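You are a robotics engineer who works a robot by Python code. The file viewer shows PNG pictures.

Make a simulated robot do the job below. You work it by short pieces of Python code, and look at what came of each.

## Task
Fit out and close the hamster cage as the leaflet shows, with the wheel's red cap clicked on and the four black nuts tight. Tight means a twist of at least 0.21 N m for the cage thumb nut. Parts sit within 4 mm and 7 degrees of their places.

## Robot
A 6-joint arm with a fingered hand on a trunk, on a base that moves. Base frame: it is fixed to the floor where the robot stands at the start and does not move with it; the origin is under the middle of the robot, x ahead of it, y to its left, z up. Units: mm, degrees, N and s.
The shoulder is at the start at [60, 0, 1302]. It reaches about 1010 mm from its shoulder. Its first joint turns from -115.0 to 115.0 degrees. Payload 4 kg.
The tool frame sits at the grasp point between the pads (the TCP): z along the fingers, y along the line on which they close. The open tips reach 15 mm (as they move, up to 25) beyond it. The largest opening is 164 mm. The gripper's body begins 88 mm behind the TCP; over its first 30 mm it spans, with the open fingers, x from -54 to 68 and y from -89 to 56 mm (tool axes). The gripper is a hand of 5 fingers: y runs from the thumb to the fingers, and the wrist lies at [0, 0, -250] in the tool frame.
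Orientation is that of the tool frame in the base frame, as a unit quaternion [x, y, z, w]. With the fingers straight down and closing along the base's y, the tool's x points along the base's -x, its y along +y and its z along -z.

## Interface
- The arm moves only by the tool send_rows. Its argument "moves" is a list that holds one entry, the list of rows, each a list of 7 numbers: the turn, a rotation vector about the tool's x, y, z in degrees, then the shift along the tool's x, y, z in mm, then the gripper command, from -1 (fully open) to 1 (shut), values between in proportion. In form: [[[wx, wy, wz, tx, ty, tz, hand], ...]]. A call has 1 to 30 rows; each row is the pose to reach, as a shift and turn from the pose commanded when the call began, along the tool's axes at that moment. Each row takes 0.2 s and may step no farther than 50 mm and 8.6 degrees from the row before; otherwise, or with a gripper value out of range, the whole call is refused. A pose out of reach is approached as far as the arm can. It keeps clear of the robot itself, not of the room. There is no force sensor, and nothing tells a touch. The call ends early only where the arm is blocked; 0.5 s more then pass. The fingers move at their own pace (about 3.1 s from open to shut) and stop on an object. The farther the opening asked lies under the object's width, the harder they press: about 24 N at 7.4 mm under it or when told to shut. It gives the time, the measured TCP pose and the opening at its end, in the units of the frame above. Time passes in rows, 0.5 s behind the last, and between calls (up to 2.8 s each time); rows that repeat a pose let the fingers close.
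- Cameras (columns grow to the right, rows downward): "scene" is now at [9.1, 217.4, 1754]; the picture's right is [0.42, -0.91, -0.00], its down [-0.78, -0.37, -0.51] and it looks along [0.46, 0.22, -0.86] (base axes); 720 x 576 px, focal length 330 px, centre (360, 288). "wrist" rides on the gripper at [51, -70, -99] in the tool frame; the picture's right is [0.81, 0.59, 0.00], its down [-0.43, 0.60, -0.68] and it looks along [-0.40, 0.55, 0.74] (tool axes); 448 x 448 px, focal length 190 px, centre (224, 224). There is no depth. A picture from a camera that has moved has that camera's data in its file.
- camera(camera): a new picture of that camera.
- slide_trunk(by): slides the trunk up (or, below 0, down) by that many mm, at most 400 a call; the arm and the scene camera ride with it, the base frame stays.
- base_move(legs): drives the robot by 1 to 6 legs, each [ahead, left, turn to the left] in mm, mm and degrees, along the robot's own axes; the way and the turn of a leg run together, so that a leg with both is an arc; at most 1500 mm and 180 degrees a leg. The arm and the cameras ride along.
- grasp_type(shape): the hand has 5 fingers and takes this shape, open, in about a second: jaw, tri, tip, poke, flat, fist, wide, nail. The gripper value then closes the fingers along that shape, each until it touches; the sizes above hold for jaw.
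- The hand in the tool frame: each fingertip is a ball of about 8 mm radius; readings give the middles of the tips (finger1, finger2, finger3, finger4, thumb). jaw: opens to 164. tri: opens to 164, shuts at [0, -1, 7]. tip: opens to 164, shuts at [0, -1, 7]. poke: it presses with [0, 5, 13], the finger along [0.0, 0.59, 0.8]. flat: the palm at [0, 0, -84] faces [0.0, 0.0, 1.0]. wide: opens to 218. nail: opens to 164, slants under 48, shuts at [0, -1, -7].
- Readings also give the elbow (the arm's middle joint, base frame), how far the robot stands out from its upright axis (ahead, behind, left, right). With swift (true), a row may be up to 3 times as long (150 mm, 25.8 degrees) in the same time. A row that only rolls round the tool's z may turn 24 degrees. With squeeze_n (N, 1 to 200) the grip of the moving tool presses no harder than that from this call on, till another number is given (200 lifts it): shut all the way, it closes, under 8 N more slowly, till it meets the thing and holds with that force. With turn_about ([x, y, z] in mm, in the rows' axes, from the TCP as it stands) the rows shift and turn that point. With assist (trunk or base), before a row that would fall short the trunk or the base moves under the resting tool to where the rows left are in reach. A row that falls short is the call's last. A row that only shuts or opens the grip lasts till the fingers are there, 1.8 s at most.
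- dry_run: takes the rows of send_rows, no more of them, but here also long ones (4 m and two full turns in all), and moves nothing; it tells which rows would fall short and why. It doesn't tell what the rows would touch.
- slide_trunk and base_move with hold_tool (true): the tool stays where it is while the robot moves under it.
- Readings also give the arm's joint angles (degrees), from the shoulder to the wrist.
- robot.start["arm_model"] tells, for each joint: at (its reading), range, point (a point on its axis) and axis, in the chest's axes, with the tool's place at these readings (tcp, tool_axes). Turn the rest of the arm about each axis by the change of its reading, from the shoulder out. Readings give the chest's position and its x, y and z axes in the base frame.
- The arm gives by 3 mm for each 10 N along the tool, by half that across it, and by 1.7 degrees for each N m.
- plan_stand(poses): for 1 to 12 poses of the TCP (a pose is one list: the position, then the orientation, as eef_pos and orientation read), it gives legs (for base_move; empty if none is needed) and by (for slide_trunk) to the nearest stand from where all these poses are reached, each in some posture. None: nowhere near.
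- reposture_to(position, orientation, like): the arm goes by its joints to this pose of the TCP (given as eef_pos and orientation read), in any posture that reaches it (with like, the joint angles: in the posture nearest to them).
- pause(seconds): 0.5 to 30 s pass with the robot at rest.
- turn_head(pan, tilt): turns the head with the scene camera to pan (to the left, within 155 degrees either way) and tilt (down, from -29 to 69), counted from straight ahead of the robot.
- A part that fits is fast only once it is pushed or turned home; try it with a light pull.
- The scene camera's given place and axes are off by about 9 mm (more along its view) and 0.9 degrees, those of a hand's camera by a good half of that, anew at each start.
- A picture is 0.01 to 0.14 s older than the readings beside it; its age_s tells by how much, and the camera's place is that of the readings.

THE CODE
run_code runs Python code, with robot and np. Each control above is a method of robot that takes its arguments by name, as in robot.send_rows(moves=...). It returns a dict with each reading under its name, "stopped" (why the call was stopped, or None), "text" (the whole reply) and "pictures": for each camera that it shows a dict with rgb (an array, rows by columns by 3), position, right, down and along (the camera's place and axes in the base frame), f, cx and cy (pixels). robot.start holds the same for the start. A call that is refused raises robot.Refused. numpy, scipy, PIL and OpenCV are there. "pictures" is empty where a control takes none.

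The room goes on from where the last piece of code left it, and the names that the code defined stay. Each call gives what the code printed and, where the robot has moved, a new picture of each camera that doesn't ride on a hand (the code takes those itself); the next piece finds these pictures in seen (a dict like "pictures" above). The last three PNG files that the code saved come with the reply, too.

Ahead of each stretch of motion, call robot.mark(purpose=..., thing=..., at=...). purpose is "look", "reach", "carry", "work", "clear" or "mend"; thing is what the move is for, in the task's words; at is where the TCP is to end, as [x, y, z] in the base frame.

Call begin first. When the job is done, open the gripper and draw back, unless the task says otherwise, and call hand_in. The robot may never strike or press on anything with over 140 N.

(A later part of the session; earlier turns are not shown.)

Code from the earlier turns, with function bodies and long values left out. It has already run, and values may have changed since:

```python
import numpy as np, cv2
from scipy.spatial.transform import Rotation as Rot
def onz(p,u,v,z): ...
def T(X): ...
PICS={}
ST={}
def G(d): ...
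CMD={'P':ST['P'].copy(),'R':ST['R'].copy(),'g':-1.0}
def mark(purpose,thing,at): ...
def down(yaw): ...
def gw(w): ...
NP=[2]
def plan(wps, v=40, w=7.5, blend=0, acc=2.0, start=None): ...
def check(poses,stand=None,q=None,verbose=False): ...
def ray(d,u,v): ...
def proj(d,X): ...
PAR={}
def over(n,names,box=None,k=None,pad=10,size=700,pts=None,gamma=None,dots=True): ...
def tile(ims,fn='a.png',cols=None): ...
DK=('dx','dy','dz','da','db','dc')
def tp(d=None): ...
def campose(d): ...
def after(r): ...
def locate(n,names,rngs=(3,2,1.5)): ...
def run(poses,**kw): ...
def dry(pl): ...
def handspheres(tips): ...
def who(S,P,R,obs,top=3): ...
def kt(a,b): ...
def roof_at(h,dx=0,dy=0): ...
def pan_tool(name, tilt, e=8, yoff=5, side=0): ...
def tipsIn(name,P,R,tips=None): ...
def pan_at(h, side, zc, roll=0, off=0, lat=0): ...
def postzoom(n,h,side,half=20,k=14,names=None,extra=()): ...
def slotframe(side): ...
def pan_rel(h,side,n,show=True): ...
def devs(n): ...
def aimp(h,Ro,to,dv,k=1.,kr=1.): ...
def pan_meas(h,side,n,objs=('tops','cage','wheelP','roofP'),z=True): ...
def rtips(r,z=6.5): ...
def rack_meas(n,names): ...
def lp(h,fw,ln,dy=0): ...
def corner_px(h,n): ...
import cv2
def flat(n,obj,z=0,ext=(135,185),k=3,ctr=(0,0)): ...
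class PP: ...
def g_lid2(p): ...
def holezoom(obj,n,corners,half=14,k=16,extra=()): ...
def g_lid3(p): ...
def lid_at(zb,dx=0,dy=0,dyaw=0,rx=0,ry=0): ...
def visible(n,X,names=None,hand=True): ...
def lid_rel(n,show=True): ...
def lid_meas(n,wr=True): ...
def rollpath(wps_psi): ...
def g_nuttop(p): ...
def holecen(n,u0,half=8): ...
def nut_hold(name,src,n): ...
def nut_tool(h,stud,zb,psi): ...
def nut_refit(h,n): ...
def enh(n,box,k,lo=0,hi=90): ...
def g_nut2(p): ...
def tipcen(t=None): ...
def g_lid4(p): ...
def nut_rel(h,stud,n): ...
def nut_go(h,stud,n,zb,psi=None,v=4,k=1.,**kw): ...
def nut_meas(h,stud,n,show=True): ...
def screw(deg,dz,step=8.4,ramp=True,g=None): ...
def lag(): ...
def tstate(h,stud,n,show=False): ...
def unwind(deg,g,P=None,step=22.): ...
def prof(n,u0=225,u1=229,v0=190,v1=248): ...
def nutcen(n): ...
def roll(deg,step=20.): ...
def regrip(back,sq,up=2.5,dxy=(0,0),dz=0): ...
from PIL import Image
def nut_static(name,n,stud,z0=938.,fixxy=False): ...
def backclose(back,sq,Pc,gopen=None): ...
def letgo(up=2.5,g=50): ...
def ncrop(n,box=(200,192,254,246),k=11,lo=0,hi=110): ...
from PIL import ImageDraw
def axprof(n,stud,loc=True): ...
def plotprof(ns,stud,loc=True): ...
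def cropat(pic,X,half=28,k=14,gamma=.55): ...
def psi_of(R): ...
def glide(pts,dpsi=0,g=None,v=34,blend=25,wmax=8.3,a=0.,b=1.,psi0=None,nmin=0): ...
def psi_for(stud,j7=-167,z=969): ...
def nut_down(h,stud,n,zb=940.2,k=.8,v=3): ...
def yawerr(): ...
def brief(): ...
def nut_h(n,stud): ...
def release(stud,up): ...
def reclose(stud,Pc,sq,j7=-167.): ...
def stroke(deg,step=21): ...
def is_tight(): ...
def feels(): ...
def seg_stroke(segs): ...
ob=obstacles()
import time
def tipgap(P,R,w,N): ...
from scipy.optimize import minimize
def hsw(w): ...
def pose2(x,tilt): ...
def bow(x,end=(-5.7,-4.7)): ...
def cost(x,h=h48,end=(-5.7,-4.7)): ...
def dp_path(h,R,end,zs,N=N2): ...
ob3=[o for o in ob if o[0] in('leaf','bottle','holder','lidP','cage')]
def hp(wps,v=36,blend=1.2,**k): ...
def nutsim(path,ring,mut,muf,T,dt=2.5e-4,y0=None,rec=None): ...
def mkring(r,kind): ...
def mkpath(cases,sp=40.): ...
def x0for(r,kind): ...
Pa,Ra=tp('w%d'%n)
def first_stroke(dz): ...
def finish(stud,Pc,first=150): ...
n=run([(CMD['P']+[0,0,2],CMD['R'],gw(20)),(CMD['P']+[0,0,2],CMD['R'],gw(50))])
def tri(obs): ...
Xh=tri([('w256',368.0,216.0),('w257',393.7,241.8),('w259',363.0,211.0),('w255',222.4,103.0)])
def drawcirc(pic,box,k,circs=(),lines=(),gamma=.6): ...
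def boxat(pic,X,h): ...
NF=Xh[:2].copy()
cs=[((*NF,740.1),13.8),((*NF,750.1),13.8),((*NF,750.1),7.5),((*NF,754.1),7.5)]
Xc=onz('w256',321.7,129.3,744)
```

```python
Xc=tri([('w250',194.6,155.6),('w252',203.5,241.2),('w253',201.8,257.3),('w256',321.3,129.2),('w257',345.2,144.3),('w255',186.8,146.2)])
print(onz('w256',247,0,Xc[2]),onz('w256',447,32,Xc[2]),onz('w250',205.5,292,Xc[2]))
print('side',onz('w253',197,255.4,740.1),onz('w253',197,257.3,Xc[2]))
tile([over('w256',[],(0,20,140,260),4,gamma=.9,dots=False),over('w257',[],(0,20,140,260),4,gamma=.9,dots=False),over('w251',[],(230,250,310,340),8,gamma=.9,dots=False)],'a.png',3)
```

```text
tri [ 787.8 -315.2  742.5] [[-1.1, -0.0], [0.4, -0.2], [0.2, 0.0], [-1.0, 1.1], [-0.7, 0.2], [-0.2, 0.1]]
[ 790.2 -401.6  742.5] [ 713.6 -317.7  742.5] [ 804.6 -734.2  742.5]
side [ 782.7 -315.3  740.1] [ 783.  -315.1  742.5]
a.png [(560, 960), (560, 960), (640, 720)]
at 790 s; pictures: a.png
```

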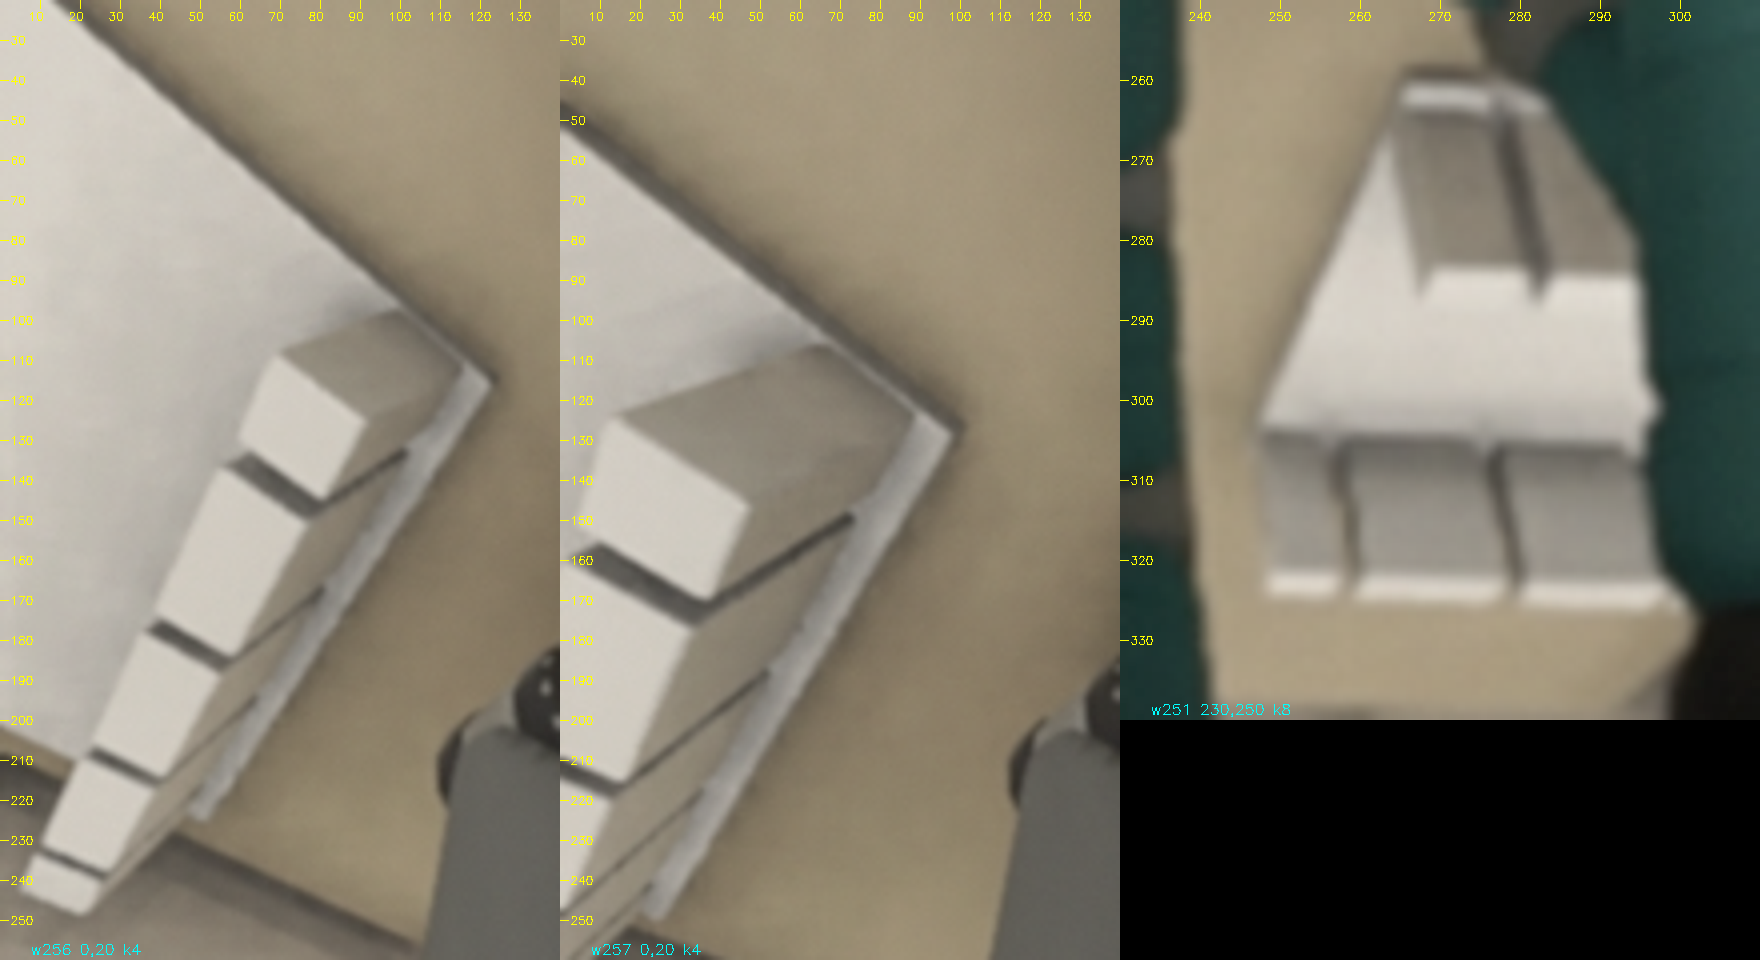

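```python
RN=13.3
def nutsim2(path,ring,mut,muf,T,hs=2.2,dt=2.5e-4,y0=None,rec=.05,Fmax=15*9810):
    N=len(mut);a=np.arange(16)*np.pi/8+.1;zc=5.6
    pts=np.vstack([np.c_[r*np.cos(a),r*np.sin(a),np.full(16,z-zc)] for r,z in((RN,0),(RN,10),(7,14))])
    Ii=1/np.array([55.,55.,84.]);k=450.**2;c=2*450*.6
    x=np.zeros((N,3));x[:,2]=zc;x[:,0]=-3
    if y0 is not None:x[:,1]=y0
    v=np.zeros((N,3));w=np.zeros((N,3));R=np.tile(np.eye(3),(N,1,1));xs=np.full(N,RN)
    sT=np.zeros((N,48,3));sB=np.zeros((N,5,3));sE=np.zeros((N,5,3));pp=path(0);out=[];ey=np.array([-4,-2,0,2,4.])
    def con(nv,pen,vr,s,mu,sc0):
        on=pen>0;vn=(vr*nv).sum(2);vt=vr-vn[...,None]*nv
        fn=np.maximum(0,sc0*(k*pen-c*vn))*on;s=(s+vt*dt)*on[...,None];s-=(s*nv).sum(2)[...,None]*nv
        ft=-(k*s+.5*c*vt)*np.asarray(sc0)[...,None];m=np.sqrt((ft*ft).sum(2))+1e-9;sc=np.minimum(1,mu[:,None]*fn/m)[...,None]
        return ft*sc+fn[...,None]*nv,s*sc
    for it in range(int(T/dt)):
        t=it*dt;p=path(t);vb=(p-pp)/dt;pp=p
        r=pts@R.transpose(0,2,1);P=x[:,None]+r;dx=P[...,0]-xs[:,None];dz=hs-P[...,2]
        ins=(dx>0)&(dz>0);side=ins&(dx<dz);pen=np.where(ins,np.minimum(dx,dz),-P[...,2])
        nv=np.zeros_like(r);nv[...,2]=~side;nv[...,0]=-1.*side
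        f,sT=con(nv,pen,v[:,None]+np.cross(w[:,None],r),sT,mut,np.maximum((pen>0).sum(1),1)[:,None]**-.7)
        F=f.sum(1);Tq=np.cross(r,f).sum(1);Fs=-(f[...,0]*ins).sum(1)
        # second contact with the table for points pressed into the step's side
        pz=np.maximum(0,-P[...,2])*side;fz=k*.5*pz;F[:,2]+=fz.sum(1);Tq[:,0]+=(r[...,1]*fz).sum(1);Tq[:,1]-=(r[...,0]*fz).sum(1)
        e=np.stack([np.repeat(xs[:,None],5,1)-x[:,None,0],np.tile(ey,(N,1)),np.repeat(hs-x[:,None,2],5,1)],2);el=e@R;rho=np.hypot(el[...,0],el[...,1])+1e-9
        d3=np.stack([RN-rho,el[...,2]+zc,10-zc-el[...,2]],2);j=d3.argmin(2);pen=d3.min(2)
        nl=np.stack([-el[...,0]/rho*(j==0),-el[...,1]/rho*(j==0),(j==1)*1.-(j==2)],2);nv=nl@R.transpose(0,2,1)
        f,sE=con(nv,pen,v[:,None]+np.cross(w[:,None],e),sE,mut,np.maximum((pen>0).sum(1),1)[:,None]**-.7*.7);F+=f.sum(1);Tq+=np.cross(e,f).sum(1);Fs-=f[...,0].sum(1)
        xs+=np.maximum(0,Fs-Fmax)/k*.05
        b=p[:,None]+ring-x[:,None];bl=b@R;rho=np.hypot(bl[...,0],bl[...,1])+1e-9;best=None
        for rr,z0,z1 in((RN,0,10),(7,10,14)):
            s=np.minimum(1,rr/rho);q=np.stack([bl[...,0]*s,bl[...,1]*s,np.clip(bl[...,2],z0-zc,z1-zc)],2);d=np.linalg.norm(bl-q,axis=2)
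            if best is None: best,bd=q,d
            else: best=np.where((d<bd)[...,None],q,best);bd=np.minimum(d,bd)
        q=best@R.transpose(0,2,1);nv=(q-b)/(bd[...,None]+1e-9)
        f,sB=con(nv,8-bd,v[:,None]+np.cross(w[:,None],q)-vb[:,None],sB,muf,np.full((N,1),.5));F+=f.sum(1);Tq+=np.cross(q,f).sum(1);F[:,2]-=9810
        v+=F*dt;wl=np.einsum('nji,nj->ni',R,w);Tl=np.einsum('nji,nj->ni',R,Tq)
        wl+=dt*Ii*(Tl-np.cross(wl,wl/Ii));w=np.einsum('nij,nj->ni',R,wl)*(1-2*dt);x+=v*dt
        R=Rot.from_rotvec(w*dt).as_matrix()@R
        if it%int(rec/dt)==0: out.append(np.c_[x,np.degrees(np.arccos(np.clip(R[:,2,2],-1,1))),xs-RN,p])
    return np.array(out)
def ring2(r,kind,lean):
    g=mkring(r,kind);g[:,0]-=g[0,0];L=np.radians(lean);return np.c_[g[:,0]*np.cos(L),g[:,1],g[:,0]*np.sin(L)]
def touch(r,kind): return -np.sqrt((RN+8)**2-(r*np.sin(np.radians(36)))**2) if kind=='V' else -(RN+8)
def mkpath2(cases,sp=45.):
    S=np.arange(0,120,.25);tab=[]
    for c in cases:
        W=np.array([(-4.5-c['ef'],0)]+list(c['wp']),float);L=np.r_[0,np.cumsum(np.linalg.norm(np.diff(W,axis=0),axis=1))]
        tab.append(np.c_[touch(c['r'],c['kind'])+c['ef']+np.interp(S,L,W[:,0]),0*S,8.7+c.get('ez',0)+np.interp(S,L,W[:,1])])
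    tab=np.array(tab)
    def path(t):
        u=min(t*sp/.25,len(S)-1.001);i=int(u);return tab[:,i]*(1-(u-i))+tab[:,i+1]*(u-i)
    return path
WP={'A':[(0,0),(8,9),(20,17),(30,19),(52,17)],'B':[(0,0),(12,9),(24,16),(34,18),(54,16)],'C':[(0,0),(10,10),(20,15),(30,15),(54,15)]}
cases=[dict(kind=kd,r=r,wp=WP[w],w=w,ef=ef,mut=mt) for kd,r in(('V',26),('1',36)) for w in WP for ef in(-2,0,2) for mt in(.35,.8)]
t0=time.time()
out=nutsim2(mkpath2(cases),np.array([ring2(c['r'],c['kind'],15) for c in cases]),np.array([c['mut'] for c in cases]),np.full(len(cases),1.1),1.9,y0=.7)
print(time.time()-t0)
for i in range(0,len(cases),6): c=cases[i];s=slice(i,i+6);print(c['kind'],c['w'],'| final',out[-1,s,3].round(0),'max',out[:,s,3].max(0).round(0),'x',out[-1,s,0].round(0),'y',out[-1,s,1].round(0),'stop',out[-1,s,4].round(1))
```

```text
28.094255208969116
V A | final [180. 154. 180. 157. 180. 158.] max [180. 154. 180. 157. 180. 158.] x [24. 30. 26. 32. 28. 34.] y [-0.  0.  0.  0. -0.  0.] stop [1.5 1.4 3.1 3.6 5.1 5.6]
V B | final [165. 159. 157. 161. 157. 162.] max [177. 159. 157. 161. 157. 162.] x [18. 31. 35. 33. 37. 35.] y [-0.  0. -0.  0. -0. -0.] stop [ 6.6 10.  10.7 11.5 12.9 13.4]
V C | final [170. 160. 168. 163. 168. 163.] max [179. 160. 179. 163. 174. 163.] x [18. 32. 24. 34. 25. 36.] y [-0.  0.  2.  0.  2.  0.] stop [10.7 11.6 13.7 13.3 15.6 15.1]
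1 A | final [116. 121. 121. 123. 121. 123.] max [116. 121. 121. 123. 121. 123.] x [23. 23. 25. 25. 27. 26.] y [1. 1. 1. 1. 1. 1.] stop [ 9.7  9.  11.6 10.1 13.4 11.7]
1 B | final [110. 119. 112. 120. 112. 120.] max [110. 119. 112. 120. 112. 120.] x [26. 25. 29. 26. 31. 28.] y [1. 1. 1. 1. 1. 1.] stop [14.1 10.8 16.3 12.2 18.3 14. ]
1 C | final [109. 133.  84. 132.  90. 133.] max [109. 133.  84. 132.  90. 133.] x [28. 28. 36. 27. 37. 28.] y [1. 1. 2. 1. 1. 2.] stop [15.   7.3 27.7 10.5 28.  10.9]
at 790 s; pictures: none, as the robot has not moved
```

```python
print([ (g[0],np.round(g[1],1).tolist(),np.round(g[2],1).tolist()) for g in [o for o in ob if o[0]=='cage'][0][3] if g[0]=='sbox'])
r=ST['r'];print(T(np.array(r['elbow'],float)) if 'elbow' in r else r.keys())
SH=np.array([236.,-85.,1249.5])
def elbow(P,R):
    W=P-250*R[:,2];d=W-SH;L=np.linalg.norm(d);u=d/L;a=(355**2-406**2+L*L)/(2*L);h=np.sqrt(max(355**2-a*a,0));up=np.array([0,0,1.])-u[2]*u;up/=np.linalg.norm(up)
    return W,SH+a*u+h*up
print(elbow(ST['P'],ST['R']))
LT=np.array([[747.5,-316.7,1005.5],[763.5,-736.5,1005.5]]);LTp=np.linspace(LT[0],LT[1],60)
def forearm_gap(P,R):
    W,E=elbow(P,R);u=(E-W)/np.linalg.norm(E-W);d=LTp-W;s=np.clip(d@u,0,400);return np.linalg.norm(d-s[:,None]*u,axis=1).min()-48
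def lean(tilt,lam,ps): return Rot.from_rotvec(np.radians(tilt)*np.array([-np.sin(np.radians(lam)),np.cos(np.radians(lam)),0])).as_matrix()@down(ps)
def tip_pose(Xt,x,w,k=4):
    R=lean(np.hypot(x[0],x[1]),np.degrees(np.arctan2(x[1],x[0])),x[2]);t=rtips(w/2+8);P=Xt-R@t[k];return P,R,(R@t.T).T+P
def best_pose(Xt,w,x0s,k=4,slack=3):
    best=None
    for x0 in x0s:
        def f(x):
            P,R,t=tip_pose(Xt+[x[3],x[4],0],x,w,k)
            c=min(who(hsw(w),P,R,ob3,1)[0][1],forearm_gap(P,R),15)
            return -c+3*max(0,749.6-t[:,2].min())+2*max(0,np.hypot(x[3],x[4])-slack)+.01*np.hypot(x[0],x[1])
        x0=np.array(x0,float);r=minimize(f,x0,method='Nelder-Mead',options=dict(maxfev=260,initial_simplex=x0+np.vstack([np.zeros(5),np.diag([3,3,5,2,2.])])))
        if best is None or r.fun<best.fun:best=r
    x=best.x;P,R,t=tip_pose(Xt+[x[3],x[4],0],x,w,k)
    print('w',w,'x',x.round(1),'P',P.round(1),'low %.1f'%t[:,2].min(),'fore %.0f'%forearm_gap(P,R),who(hsw(w),P,R,ob3,4));return x
Xt=np.r_[NF,761.6]
for w in (24,36,48,64,80,92): best_pose(Xt,w,[[2,-min(25,600/w),304,0,0]])
```

```text
[('sbox', [-118.9, -168.8, -21.4], [118.9, 168.8, 0.0]), ('sbox', [-113.2, -163.5, 0.0], [-92.0, -150.0, 169.2]), ('sbox', [-113.2, -163.5, 0.0], [-100.0, -142.0, 169.2]), ('sbox', [-113.2, 150.0, 0.0], [-92.0, 163.5, 169.2]), ('sbox', [-113.2, 142.0, 0.0], [-100.0, 163.5, 169.2]), ('sbox', [92.0, -163.5, 0.0], [113.2, -150.0, 169.2]), ('sbox', [100.0, -163.5, 0.0], [113.2, -142.0, 169.2]), ('sbox', [92.0, 150.0, 0.0], [113.2, 163.5, 169.2]), ('sbox', [100.0, 142.0, 0.0], [113.2, 163.5, 169.2])]
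[ 377.7 -156.  1567.6]
(array([ 537.2, -234.4, 1203. ]), array([ 377.2, -155. , 1567.6]))
w 24 x [  5.2 -17.  311.2   0.3  -2.9] P [ 801.4 -236.3  762.2] low 750.0 fore 10 [(('cage', 3), 3.8), (('bottle', 5), 3.8), (('cage', 14), 3.8), (('holder', 11), 4.1)]
w 36 x [  2.9 -12.7 306.1   1.1  -2.8] P [ 804.1 -241.9  762.5] low 750.5 fore 13 [(('bottle', 5), 4.5), (('cage', 5), 4.5), (('cage', 3), 4.7), (('cage', 14), 7.7)]
w 48 x [  1.7 -10.9 304.2   1.   -2.8] P [ 806.6 -247.3  762.4] low 750.0 fore 13 [(('cage', 5), 5.7), (('bottle', 5), 5.7), (('cage', 3), 7.6), (('cage', 14), 8.8)]
w 64 x [ -1.5  -9.3 303.6   2.6  -0.4] P [ 812.1 -251.7  763.2] low 750.3 fore 10 [(('holder', 10), 6.3), (('bottle', 5), 6.3), (('cage', 5), 6.3), (('holder', 0), 7.5)]
w 80 x [ -3.7  -7.5 306.2   1.1   1.2] P [ 816.7 -255.4  764.8] low 752.2 fore 10 [(('holder', 10), 5.9), (('cage', 5), 5.9), (('bottle', 5), 5.9), (('holder', 0), 7.1)]
w 92 x [ -5.5  -5.7 307.2   0.7   2.9] P [ 820.3 -258.   766.9] low 753.8 fore 11 [(('holder', 10), 5.0), (('bottle', 5), 5.0), (('cage', 5), 5.0), (('holder', 0), 5.1)]
at 790 s; pictures: none, as the robot has not moved
```

```python
def armcircs(k,rad=48):
    P,R=tp('w%d'%k);W,E=elbow(P,R);u=(E-W)/np.linalg.norm(E-W)
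    return [W,W+60*u,W+120*u,P-180*R[:,2]]
def drawsph(pic,box,k,C,rad):
    I=Image.fromarray(PICS[pic]['rgb'][box[1]:box[3],box[0]:box[2]]).resize(((box[2]-box[0])*k,(box[3]-box[1])*k),Image.BICUBIC);d=ImageDraw.Draw(I);o,Rc=campose(G(pic))
    for c,r in zip(C,rad):
        v=(c-o)/np.linalg.norm(c-o);a=np.cross(v,[0,0,1]);a/=np.linalg.norm(a);b=np.cross(v,a);t=np.linspace(0,2*np.pi,50)[:,None]
        uv=np.array(proj(G(pic),c+r*(np.cos(t)*a+np.sin(t)*b)));uv=uv if uv.shape[0]==50 else uv.T
        for u_,v_ in uv[:,:2]: x,y=(u_+.5-box[0])*k,(v_+.5-box[1])*k;d.ellipse([x-1,y-1,x+1,y+1],fill=(255,0,255))
    return np.array(I)
ims=[drawsph('s%d'%k,boxat('s%d'%k,armcircs(k)[0],50),6,armcircs(k),[48,48,48,38]) for k in (255,227,224,279,213,187)]
Image.fromarray(np.vstack([np.hstack(ims[:3]),np.hstack(ims[3:])])).save('a.png')
tile([over('w255',[],(60,100,200,270),5,gamma=.8,dots=False),over('w250',[],(50,150,210,320),5,gamma=.8,dots=False)],'b.png',2)
```

```text
b.png [(700, 850), (800, 850)]
at 790 s; pictures: a.png, b.png
```

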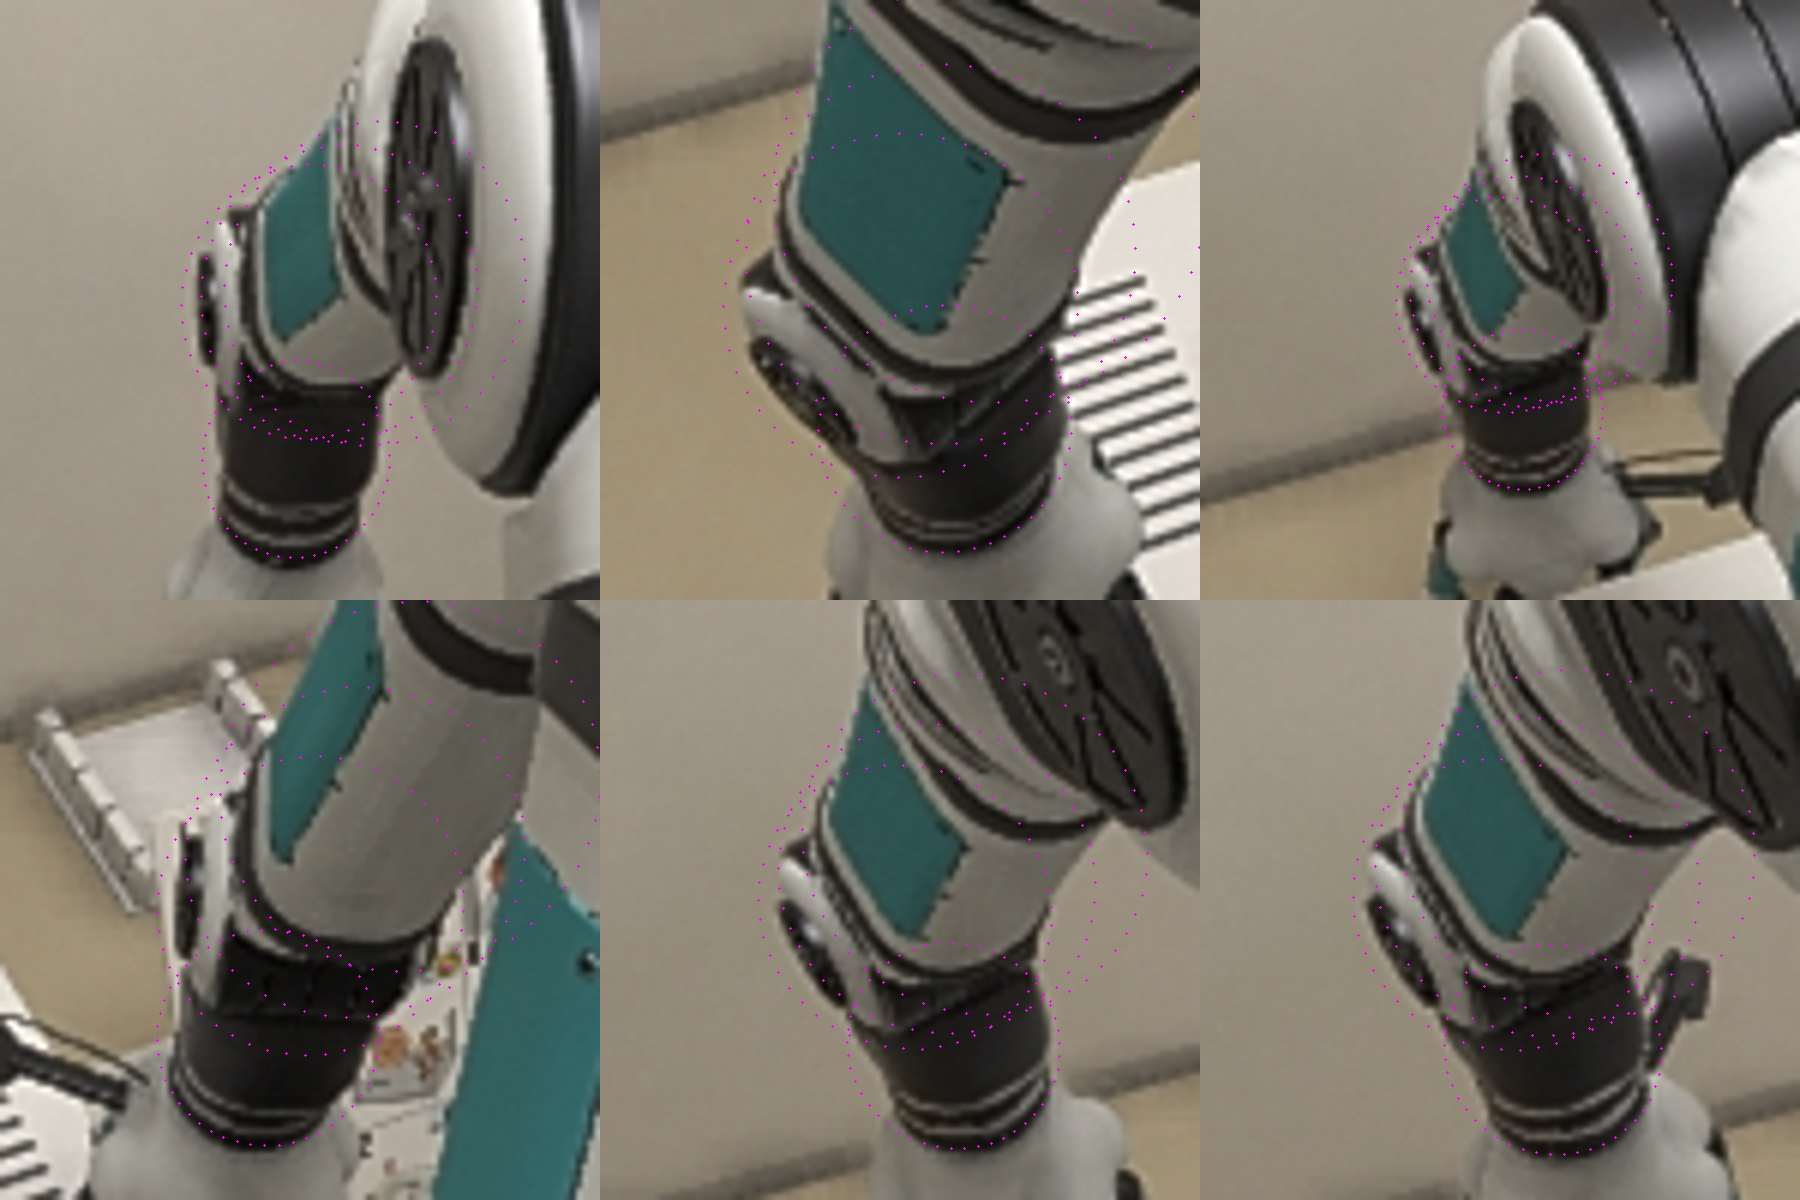

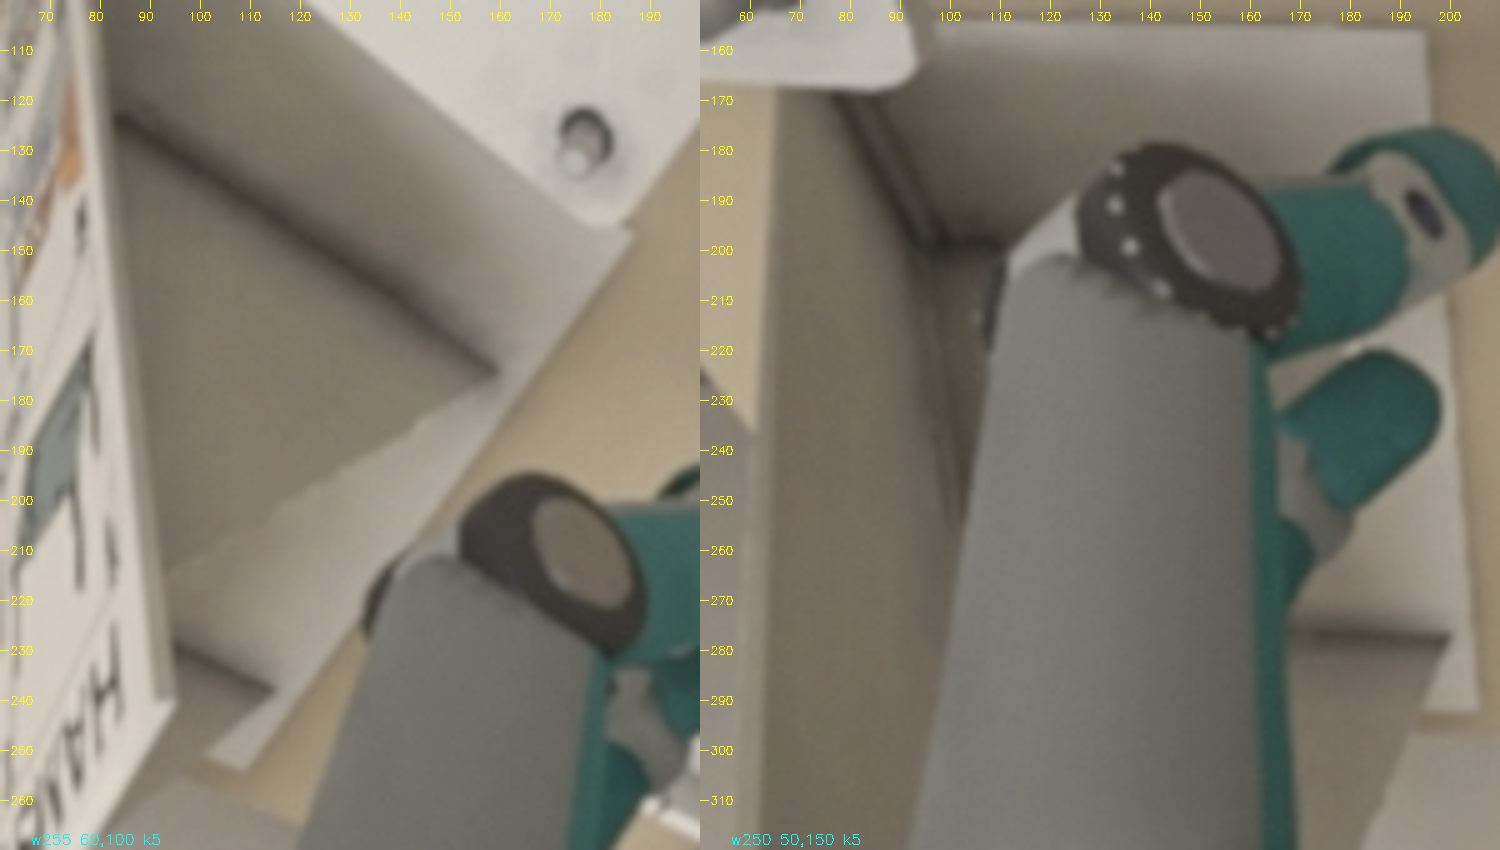

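```python
Gt=onz('w255',159.5,175,742.5);Gb=onz('w255',84,123,742.5);print(Gt,Gb,onz('w250',97,199,742.5))
o,d=ray('w255',94,214);Gu=o+d*(Gt[1]-3-o[1])/d[1];print('gusset top',Gu)
GP=np.array([Gt+(Gu-Gt)*s+np.array([-1,0,0])*t*(Gt[0]+(Gu[0]-Gt[0])*s-(600+(Gt[2]+(Gu[2]-Gt[2])*s-745)*.58)) for s in np.linspace(0,1,50) for t in np.linspace(0,1,25)])
from scipy.spatial import cKDTree
GT=cKDTree(GP)
def gusset_gap(h,P,R): return (GT.query((R@h[:,:3].T).T+P)[0]-h[:,3]).min()-2
def allgap(w,P,R): 
    c=who(hsw(w),P,R,ob3,1)[0];return min((c[1],c[0]),(forearm_gap(P,R),'fore'),(gusset_gap(hsw(w),P,R),'gusset'),key=lambda a:a[0])
line=[(788.3,-219.8),(790.5,-232),(793.5,-246),(797,-260),(802,-275),(808,-292),(813,-312),(817,-332),(820,-352)]
sol=[];xp=np.array([1.7,-10.9,304.2,0.]);W0=44
for i,(X,Y) in enumerate(line):
    def f(x):
        P,R,t=tip_pose(np.array([X+x[3],Y,761.6]),x,W0)
        return -min(allgap(W0,P,R)[0],14)+3*max(0,749.8-t[:,2].min())+(20 if i==0 else .15)*max(0,abs(x[3])-.3)+.03*np.sum((x[:3]-xp[:3])**2*[1,1,.3])
    r=minimize(f,xp,method='Nelder-Mead',options=dict(maxfev=220,initial_simplex=xp+np.vstack([np.zeros(4),np.diag([2,2,3,2.])])));xp=r.x
    P,R,t=tip_pose(np.array([X+xp[3],Y,761.6]),xp,W0);sol.append((np.array([X+xp[3],Y,761.6]),xp[:3].copy()))
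    print(sol[-1][0].round(1),xp[:3].round(1),'P',P.round(1),'low %.1f fore %.0f'%(t[:,2].min(),forearm_gap(P,R)),who(hsw(W0),P,R,ob3,3))
```

```text
[ 781.1 -401.9  742.5] [ 635.3 -403.6  742.5] [ 609.9 -406.1  742.5]
gusset top [ 731.7 -404.9  908. ]
[ 788.4 -219.8  761.6] [  2.2 -11.7 304.9] P [ 805.7 -245.2  762.3] low 749.9 fore 13 [(('cage', 5), 5.3), (('bottle', 5), 5.3), (('cage', 3), 6.1)]
[ 790.7 -232.   761.6] [  2.1 -11.4 305.7] P [ 808.4 -257.1  762.5] low 750.2 fore 10 [(('cage', 14), 7.2), (('holder', 10), 7.2), (('bottle', 5), 7.8)]
[ 792.8 -246.   761.6] [  0.5 -11.1 309.8] P [ 812.1 -269.9  763.4] low 751.2 fore 6 [(('holder', 10), 5.9), (('cage', 14), 6.0), (('holder', 0), 6.9)]
[ 792.8 -260.   761.6] [  2.1 -12.6 318.4] P [ 815.3 -280.8  762.8] low 749.8 fore 9 [(('holder', 10), 9.3), (('cage', 14), 9.3), (('holder', 0), 10.3)]
[ 794.  -275.   761.6] [  2.9 -11.4 326.3] P [ 819.2 -292.5  763.4] low 751.0 fore 14 [(('holder', 10), 14.0), (('holder', 0), 15.0), (('cage', 7), 15.4)]
[ 805.4 -292.   761.6] [  0.9 -12.5 328.9] P [ 831.2 -308.5  764.2] low 751.7 fore 14 [(('holder', 10), 14.0), (('holder', 0), 15.0), (('bottle', 10), 15.9)]
[ 813.  -312.   761.6] [  0.9 -12.5 328.9] P [ 838.8 -328.5  764.2] low 751.7 fore 15 [(('holder', 10), 23.6), (('holder', 0), 24.6), (('bottle', 10), 25.5)]
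[ 817.  -332.   761.6] [  0.9 -12.5 328.9] P [ 842.8 -348.5  764.2] low 751.7 fore 14 [(('holder', 10), 39.7), (('holder', 0), 40.7), (('bottle', 10), 41.7)]
[ 820.3 -352.   761.6] [  1.3 -11.1 329.1] P [ 846.1 -368.3  764.4] low 752.5 fore 14 [(('leaf', 6), 46.9), (('holder', 10), 56.3), (('holder', 0), 57.3)]
at 790 s; pictures: none, as the robot has not moved
```

```python
line=[(788.3,-219.8),(790.5,-232),(792.5,-246),(794,-260),(798,-275),(806,-292),(813,-312),(815,-331)]
pref=[None,None,None,(3,-9,318),(5,-7,326),(7,-4,333),(8,-1,340),(9,0,347)]
def solve_line(W0,zt=760.):
    sol=[];xp=np.array([1.7,-10.,304.2,0.])
    for i,(X,Y) in enumerate(line):
        ref=xp[:3].copy() if pref[i] is None else np.array(pref[i],float)
        def f(x):
            P,R,t=tip_pose(np.array([X+x[3],Y,zt]),x,W0)
            return -min(allgap(W0,P,R)[0],16)+3*max(0,749.6-t[:,2].min())+(20 if i in(0,7) else .3)*max(0,abs(x[3])-.3)+.03*np.sum((x[:3]-ref)**2*[1,1,.3])
        r=minimize(f,np.r_[ref,0],method='Nelder-Mead',options=dict(maxfev=200,initial_simplex=np.r_[ref,0]+np.vstack([np.zeros(4),np.diag([2,2,3,2.])])));xp=r.x
        P,R,t=tip_pose(np.array([X+xp[3],Y,zt]),xp,W0);sol.append((np.array([X+xp[3],Y,zt]),xp[:3].copy()))
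        print(sol[-1][0].round(1),xp[:3].round(1),'P',P.round(1),'low %.1f fore %.0f'%(t[:,2].min(),forearm_gap(P,R)),who(hsw(W0),P,R,ob3,3))
    return sol
s44=solve_line(44);print();s52=solve_line(52)
```

```text
[ 788.3 -219.8  760. ] [  1.8 -10.5 306.4] P [ 806.2 -244.7  761.4] low 749.6 fore 15 [(('cage', 5), 3.8), (('bottle', 5), 3.8), (('cage', 3), 6.9)]
[ 790.8 -232.   760. ] [  1.9 -10.4 305.3] P [ 808.3 -257.2  761.4] low 749.6 fore 11 [(('cage', 14), 7.3), (('holder', 10), 7.3), (('bottle', 5), 7.3)]
[ 792.3 -246.   760. ] [  0.7  -9.2 308.9] P [ 811.2 -270.1  762.4] low 751.2 fore 8 [(('holder', 10), 6.0), (('cage', 14), 6.0), (('holder', 0), 7.0)]
[ 796. -260.  760.] [  1.6 -12.1 326.4] P [ 821.1 -277.5  762.2] low 749.6 fore 12 [(('cage', 14), 11.5), (('holder', 10), 11.8), (('cage', 4), 12.5)]
[ 796.5 -275.   760. ] [  4.1  -8.4 332. ] P [ 823.3 -289.7  762.5] low 751.2 fore 21 [(('holder', 10), 13.7), (('cage', 7), 13.7), (('bottle', 5), 14.0)]
[ 805.5 -292.   760. ] [  6.7  -8.4 344.6] P [ 834.9 -300.6  761.8] low 749.8 fore 28 [(('cage', 7), 15.3), (('holder', 10), 15.3), (('bottle', 5), 15.3)]
[ 812.7 -312.   760. ] [  6.3  -2.3 343.9] P [ 842.  -320.5  763. ] low 753.6 fore 34 [(('holder', 10), 16.0), (('holder', 0), 17.0), (('bottle', 10), 18.6)]
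[ 815. -331.  760.] [  9.   0. 347.] P [ 844.9 -337.7  761.8] low 751.1 fore 34 [(('holder', 10), 26.0), (('holder', 0), 27.0), (('bottle', 10), 28.9)]

[ 788.5 -219.8  760. ] [  1.   -9.4 304.7] P [ 807.9 -248.4  761.5] low 749.6 fore 15 [(('bottle', 5), 4.7), (('cage', 5), 4.7), (('cage', 14), 8.8)]
[ 790.5 -232.   760. ] [  0.9  -8.9 307.3] P [ 811.2 -259.7  761.9] low 750.2 fore 13 [(('holder', 10), 6.4), (('cage', 14), 6.4), (('bottle', 5), 6.5)]
[ 792.2 -246.   760. ] [ -0.2  -7.8 312. ] P [ 814.9 -271.9  763.1] low 752.1 fore 10 [(('holder', 10), 5.1), (('cage', 14), 5.1), (('holder', 0), 6.1)]
[ 794.3 -260.   760. ] [  0.9 -11.3 328.3] P [ 823.3 -278.7  762.4] low 749.7 fore 12 [(('cage', 14), 11.5), (('holder', 10), 11.7), (('holder', 1), 11.8)]
[ 790.9 -275.   760. ] [  5.3  -7.6 332. ] P [ 821.3 -291.5  761.5] low 749.7 fore 23 [(('holder', 10), 14.2), (('cage', 7), 14.2), (('bottle', 5), 14.2)]
[ 801.6 -292.   760. ] [  6.2  -6.8 343.5] P [ 834.6 -302.2  761.8] low 749.9 fore 29 [(('holder', 10), 14.4), (('cage', 7), 14.4), (('bottle', 5), 14.8)]
[ 812.1 -312.   760. ] [  4.5  -4.2 346.5] P [ 845.5 -320.3  763.3] low 753.2 fore 32 [(('holder', 10), 16.0), (('holder', 0), 17.0), (('bottle', 10), 18.1)]
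[ 815. -331.  760.] [  9.   0. 347.] P [ 848.7 -338.6  761.2] low 749.9 fore 33 [(('holder', 10), 22.6), (('holder', 0), 23.6), (('bottle', 10), 25.8)]
at 790 s; pictures: none, as the robot has not moved
```

```python
W0=48
SL=[((a[0]+b[0])/2,(a[1]+b[1])/2) for a,b in zip(s44,s52)]
def dpose(i,z,off=(0,0,0)):
    P,R,t=tip_pose(np.r_[SL[i][0][:2],z],SL[i][1],W0);return P+off,R
def gaps(pl,w):
    g=[allgap(w,p[0],p[1]) for p in pl];i=int(np.argmin([a[0] for a in g]));print('min gap %.1f'%g[i][0],g[i][1],'row',i,'of',len(pl),[round(a[0]) for a in g]);return g[i][0]
P0=CMD['P']
pl=hp([(P0[0],P0[1],995,262,50),(740,-205,1000,290,48),(836,-262,995,308,48),(833,-290,925,312,48),(819,-299,850,316,48,.6),(817,-296,812,318,48,.45)],v=38,blend=1.2)
print(len(pl));check(pl);ok=dry(pl[:30]);gaps(pl[3:],48)
pl2=plan([dpose(3,779)+(gw(48),),dpose(2,774)+(gw(48),)],v=8,blend=1,start=pl[-1]);gaps(pl2,48)
pl3=plan([dpose(1,771)+(gw(48),),dpose(0,769)+(gw(48),)],v=6,blend=1,start=pl2[-1]);gaps(pl3,48)
```

```text
20
20 rows; max err 0.0 qmin [14.  15.3 75.9 -0.1 22.  22.2] qmax [ 25.9  66.2 139.8  -0.   49.6  74.4] max step 7.757830848214269 end [19.7 66.2 75.9 -0.1 38.  22.2]
dry: ['every row is in reach']
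min gap 9.8 ('bottle', 10) row 14 of 17 [45, 46, 47, 48, 47, 36, 46, 35, 23, 26, 15, 11, 15, 12, 10, 11, 11]
min gap 4.3 ('cage', 14) row 6 of 9 [11, 11, 11, 11, 11, 8, 4, 5, 6]
min gap 4.1 ('bottle', 5) row 6 of 7 [6, 6, 6, 6, 6, 4, 4]
at 790 s; pictures: scene
```

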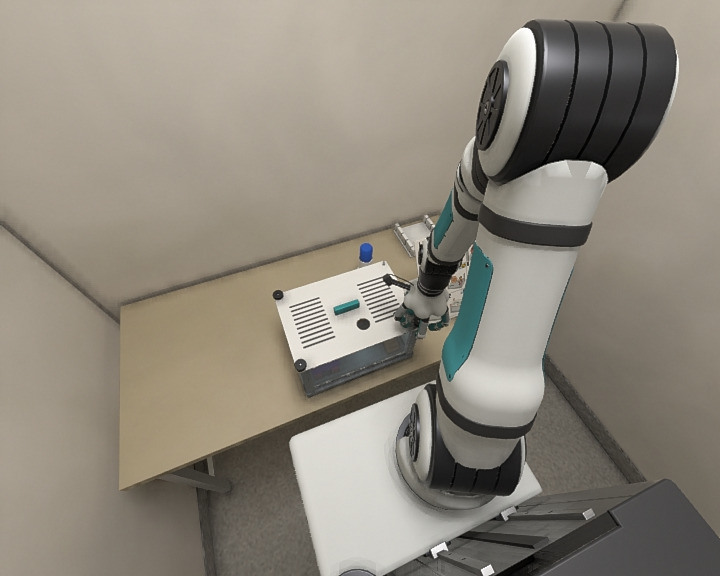

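```python
SL[3]=(np.array([793.2,-260,760.]),np.array([1.5,-10.3,318.5]));SL[4]=(np.array([796.,-275,760.]),np.array([4.,-8.,328.]));SL[5]=(np.array([804.,-292,760.]),np.array([6.,-6.,338.]))
pl2=plan([dpose(3,779)+(gw(48),),dpose(2,774)+(gw(48),)],v=8,blend=.7,start=pl[-1]);gaps(pl2,48)
pld=plan([dpose(i,760)+(gw(48),) for i in range(1,8)],v=7,blend=.7,start=dpose(0,760)+(gw(48),));gaps(pld,48)
pl=hp([(P0[0],P0[1],995,262,50),(740,-205,1000,290,48),(837,-262,995,308,48),(833,-292,920,312,48,.8),(818,-300,852,316,48,.5),(816,-298,812,317,48,.4)],v=38,blend=1.)
check(pl);assert dry(pl) and gaps(pl[3:],48)>9.5
mark('mend','third black nut',dpose(0,760)[0]);n=run(pl)
locate(n,['holder','cage'],rngs=(3,2,1.5));Pa,Ra=tp('w%d'%n);print('offset',Pa-CMD['P'])
cs=[((*NF,740.1),13.3),((*NF,750.1),13.3),((*NF,754.1),7)]
Image.fromarray(drawcirc('w%d'%n,(0,0,448,448),3,cs,gamma=.7)).save('a.png')
```

```text
min gap 5.2 ('cage', 14) row 6 of 8 [11, 11, 10, 10, 9, 5, 5, 6]
min gap 4.6 ('bottle', 5) row 0 of 17 [5, 6, 6, 6, 5, 6, 8, 9, 10, 10, 11, 13, 15, 18, 21, 23, 24]
21 rows; max err 0.0 qmin [13.9 15.4 76.  -0.1 22.  23. ] qmax [ 25.9  66.1 139.8  -0.   50.4  74.4] max step 8.087580278527085 end [19.9 66.1 76.  -0.1 37.9 23. ]
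dry: ['every row is in reach']
min gap 10.8 ('bottle', 10) row 15 of 18 [45, 46, 47, 48, 45, 36, 48, 35, 24, 26, 19, 12, 13, 16, 12, 11, 11, 12]
Traceback (most recent call last):
  File "code426", line 6, in <module>
    mark('mend','third black nut',dpose(0,760)[0]);n=run(pl)
                                                     ~~~^^^^
  File "code50", line 10, in run
    return after(r)
TypeError: dpose() missing 1 required positional argument: 'z'
at 795 s; pictures: scene
```

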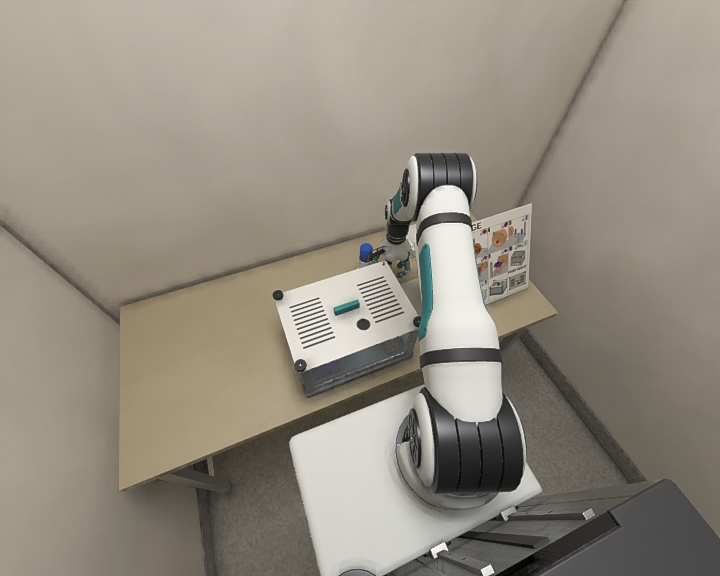

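```python
import linecache,types
dragpose=dpose
keys=[k for k in linecache.cache if k.startswith('code')];print(len(keys),keys[:5],keys[-3:])
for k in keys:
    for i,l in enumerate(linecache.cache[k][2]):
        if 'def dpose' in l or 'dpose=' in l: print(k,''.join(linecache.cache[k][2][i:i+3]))
def names(c):
    s=set(c.co_names)
    for x in c.co_consts:
        if isinstance(x,types.CodeType): s|=names(x)
    return s
for nm in ('dpose','tri','lean','line','elbow','gaps','touch','finish','release','stroke','brief','feels','bow','cost','hp','GT','GP','SL','LT','SH','RN','WP','HS','C','V','D','S','X','N1','W0','Rs','ob','out','x','f','r','d','k','cases','res','best','ims','cs','t0','pref','sol'):
    u=[k for k,v in globals().items() if isinstance(v,types.FunctionType) and nm in names(v.__code__) and int(''.join(ch for ch in v.__code__.co_filename if ch.isdigit()) or 0)<338]
    if u: print(nm,u)
import dis;dis.dis(tp)
```

```text
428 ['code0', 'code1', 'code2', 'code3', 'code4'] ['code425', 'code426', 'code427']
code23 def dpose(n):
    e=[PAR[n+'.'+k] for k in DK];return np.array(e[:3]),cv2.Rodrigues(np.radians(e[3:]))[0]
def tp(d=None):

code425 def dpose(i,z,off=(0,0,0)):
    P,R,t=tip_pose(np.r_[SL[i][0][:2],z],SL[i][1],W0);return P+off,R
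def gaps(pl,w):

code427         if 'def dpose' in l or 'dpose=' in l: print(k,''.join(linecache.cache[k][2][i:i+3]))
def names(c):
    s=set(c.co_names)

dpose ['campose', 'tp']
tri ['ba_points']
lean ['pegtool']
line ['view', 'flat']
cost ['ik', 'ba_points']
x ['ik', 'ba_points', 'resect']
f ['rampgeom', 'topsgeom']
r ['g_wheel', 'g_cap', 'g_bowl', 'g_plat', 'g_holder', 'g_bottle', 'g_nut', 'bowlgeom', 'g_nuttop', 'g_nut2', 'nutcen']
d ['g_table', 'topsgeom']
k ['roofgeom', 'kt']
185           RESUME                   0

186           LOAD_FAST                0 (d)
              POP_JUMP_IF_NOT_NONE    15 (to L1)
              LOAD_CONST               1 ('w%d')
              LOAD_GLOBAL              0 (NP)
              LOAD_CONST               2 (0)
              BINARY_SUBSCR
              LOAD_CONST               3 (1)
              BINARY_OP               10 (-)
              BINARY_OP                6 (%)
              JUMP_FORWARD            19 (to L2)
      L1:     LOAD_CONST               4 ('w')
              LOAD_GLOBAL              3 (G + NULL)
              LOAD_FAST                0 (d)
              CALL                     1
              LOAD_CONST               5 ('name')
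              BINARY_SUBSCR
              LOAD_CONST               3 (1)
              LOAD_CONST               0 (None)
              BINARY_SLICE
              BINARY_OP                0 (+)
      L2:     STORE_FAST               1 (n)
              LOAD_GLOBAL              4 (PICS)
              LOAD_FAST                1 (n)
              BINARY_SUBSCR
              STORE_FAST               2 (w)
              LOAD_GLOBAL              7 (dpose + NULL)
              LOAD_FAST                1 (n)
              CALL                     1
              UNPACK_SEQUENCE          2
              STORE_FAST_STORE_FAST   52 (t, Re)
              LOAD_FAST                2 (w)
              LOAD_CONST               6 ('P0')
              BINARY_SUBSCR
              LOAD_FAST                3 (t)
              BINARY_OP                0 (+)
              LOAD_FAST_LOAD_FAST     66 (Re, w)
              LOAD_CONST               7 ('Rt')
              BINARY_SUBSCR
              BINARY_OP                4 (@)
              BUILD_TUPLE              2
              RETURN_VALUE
at 795 s; pictures: none, as the robot has not moved
```

```python
def dpose(n):
    e=[PAR[n+'.'+k] for k in DK];return np.array(e[:3]),cv2.Rodrigues(np.radians(e[3:]))[0]
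print(NP,[k for k in PICS if k[1:].isdigit() and int(k[1:])>=279],CMD['P'],ST['P'])
n=after(ST['r']);print(n)
locate(n,['holder','cage'],rngs=(3,2,1.5));Pa,Ra=tp('w%d'%n);print('offset',Pa-CMD['P'])
cs=[((*NF,740.1),13.3),((*NF,750.1),13.3),((*NF,754.1),7)]
Image.fromarray(drawcirc('w%d'%n,(0,0,448,448),3,cs,gamma=.7)).save('a.png')
```

```text
[281] ['w279', 's279', 'w280'] [ 816. -298.  812.] [ 815.3 -295.4  812.4]
pic 281 t 794.7 stopped None P [ 815.1 -296.5  812.7] err [-0.9  1.5  0.7] rot err [ 0.1  0.1 -0. ] w 48.6 q [19.8 65.4  0.  76.9  0.  37.7 23.1] chest [ 178.7  -86.8 1248. ]
281
w281 dp [-1.  -1.2  0.9 -0.1 -0.1 -0.1] sd [0.1 0.1 0.1] {'holder': (124, 0.34), 'cage': (85, 0.6)} tool [ 814.1 -297.8  813.6]
offset [-1.9  0.2  1.6]
at 795 s; pictures: a.png
```

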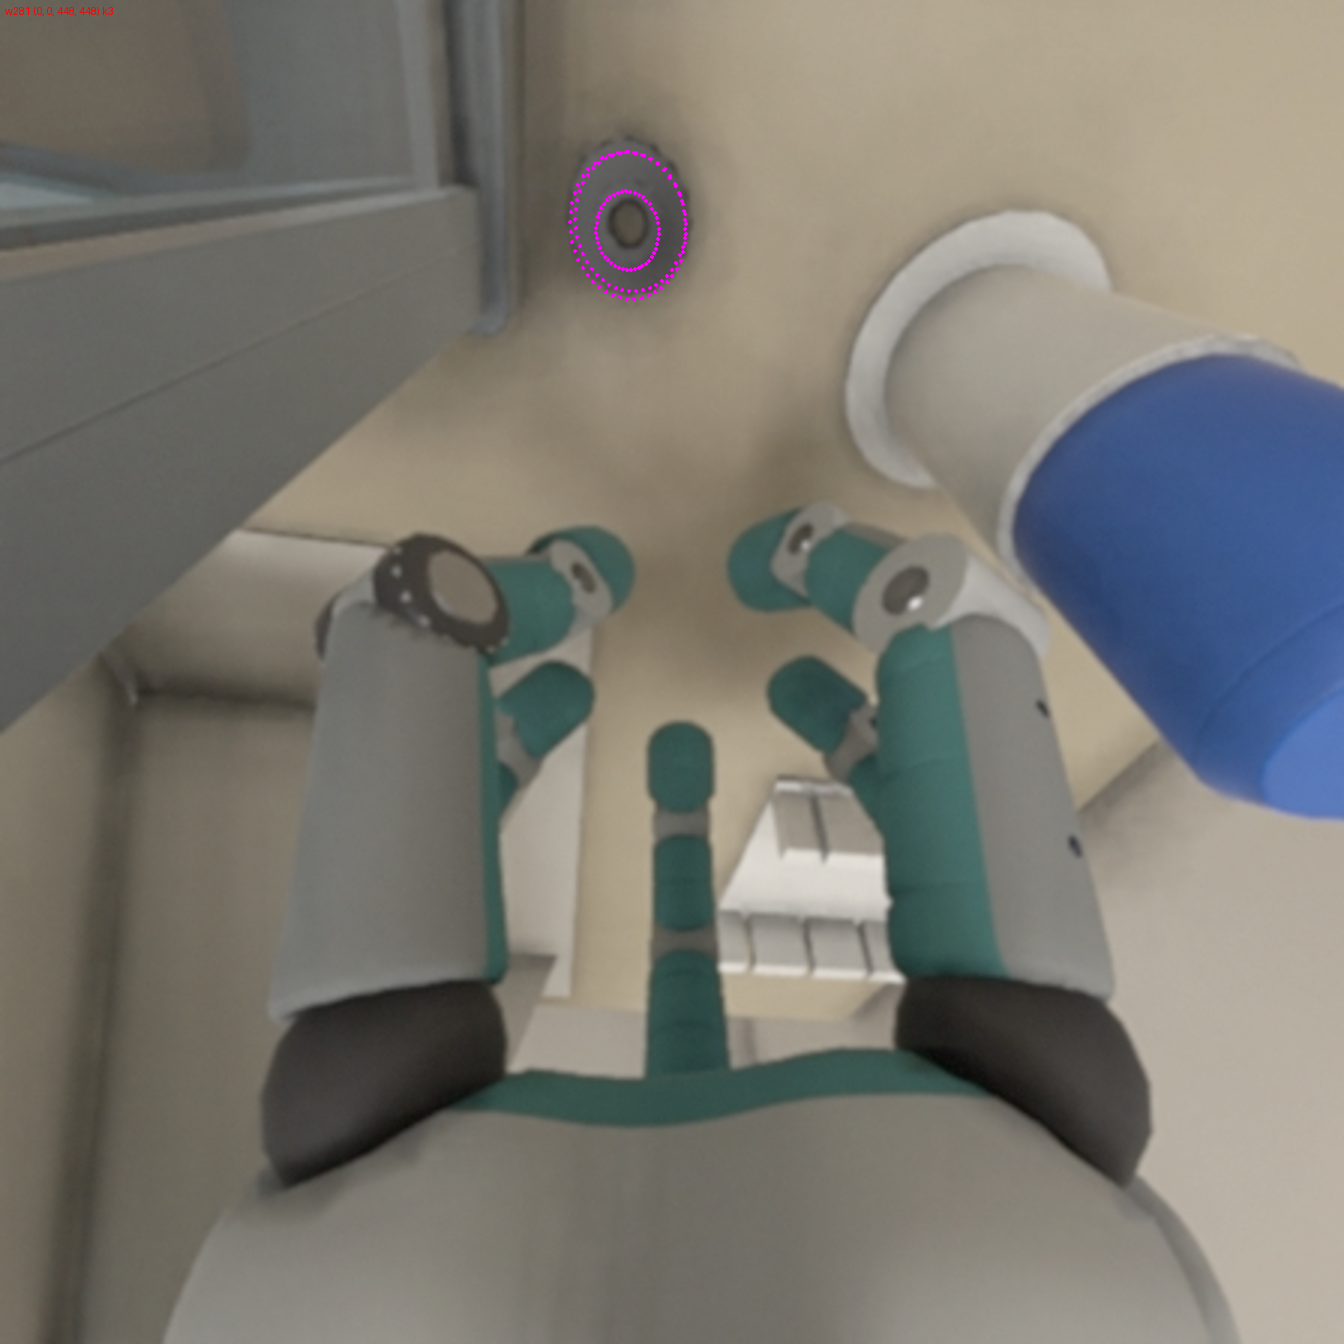

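```python
print(onz('w%d'%n,209.2,73.7,747))
OFF=np.array([1.3,0.,-1.2])
pl=plan([dragpose(i,z,OFF)+(gw(48),) for i,z in((3,779),(2,774),(1,771),(0,768))],v=7,blend=.7)
check(pl);assert dry(pl);gaps([(p[0]-OFF,p[1]) for p in pl],48)
n=run(pl)
locate(n,['holder','cage'],rngs=(3,2,1.5));Pa,Ra=tp('w%d'%n);print('offset',Pa-CMD['P'],who(handspheres(ST['tips']),Pa,Ra,ob3,4),forearm_gap(Pa,Ra))
print('tips world',((Ra@ST['tips'].T).T+Pa).round(1))
Image.fromarray(drawcirc('w%d'%n,(0,0,448,448),3,cs,gamma=.7)).save('a.png')
```

```text
[ 787.4 -216.1  747. ]
13 rows; max err 0.0 qmin [19.2 66.1 68.6  0.6 38.1 11.1] qmax [21.9 72.4 76.1 13.7 44.4 24.3] max step 4.655561369614347 end [19.2 71.7 73.2 13.7 40.6 24.3]
dry: ['every row is in reach']
min gap 4.1 ('bottle', 5) row 12 of 13 [12, 11, 10, 10, 9, 8, 6, 5, 6, 6, 6, 5, 4]
pic 282 t 797.6 stopped None P [ 808.  -246.2  768.5] err [-0.4  0.3  0.3] rot err [-0.2 -0.4  0.1] w 48.6 q [19.1 71.3  0.  73.8 13.7 40.  24. ] chest [ 178.8  -86.7 1248. ]
w282 dp [-0.9 -1.3  0.7 -0.  -0.1 -0.1] sd [0.1 0.1 0.2] {'holder': (79, 0.31), 'cage': (89, 0.44)} tool [ 807.1 -247.5  769.3]
offset [-1.3 -1.   1. ] [(('cage', 5), 4.3), (('bottle', 5), 5.0), (('cage', 14), 7.5), (('cage', 4), 8.8)] 17.353371877575256
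tips world [[ 827.1 -220.4  766.3]
 [ 838.  -256.   761.5]
 [ 806.  -279.   757. ]
 [ 776.4 -256.7  761.9]
 [ 788.1 -220.8  767.8]]
at 798 s; pictures: scene, a.png
```

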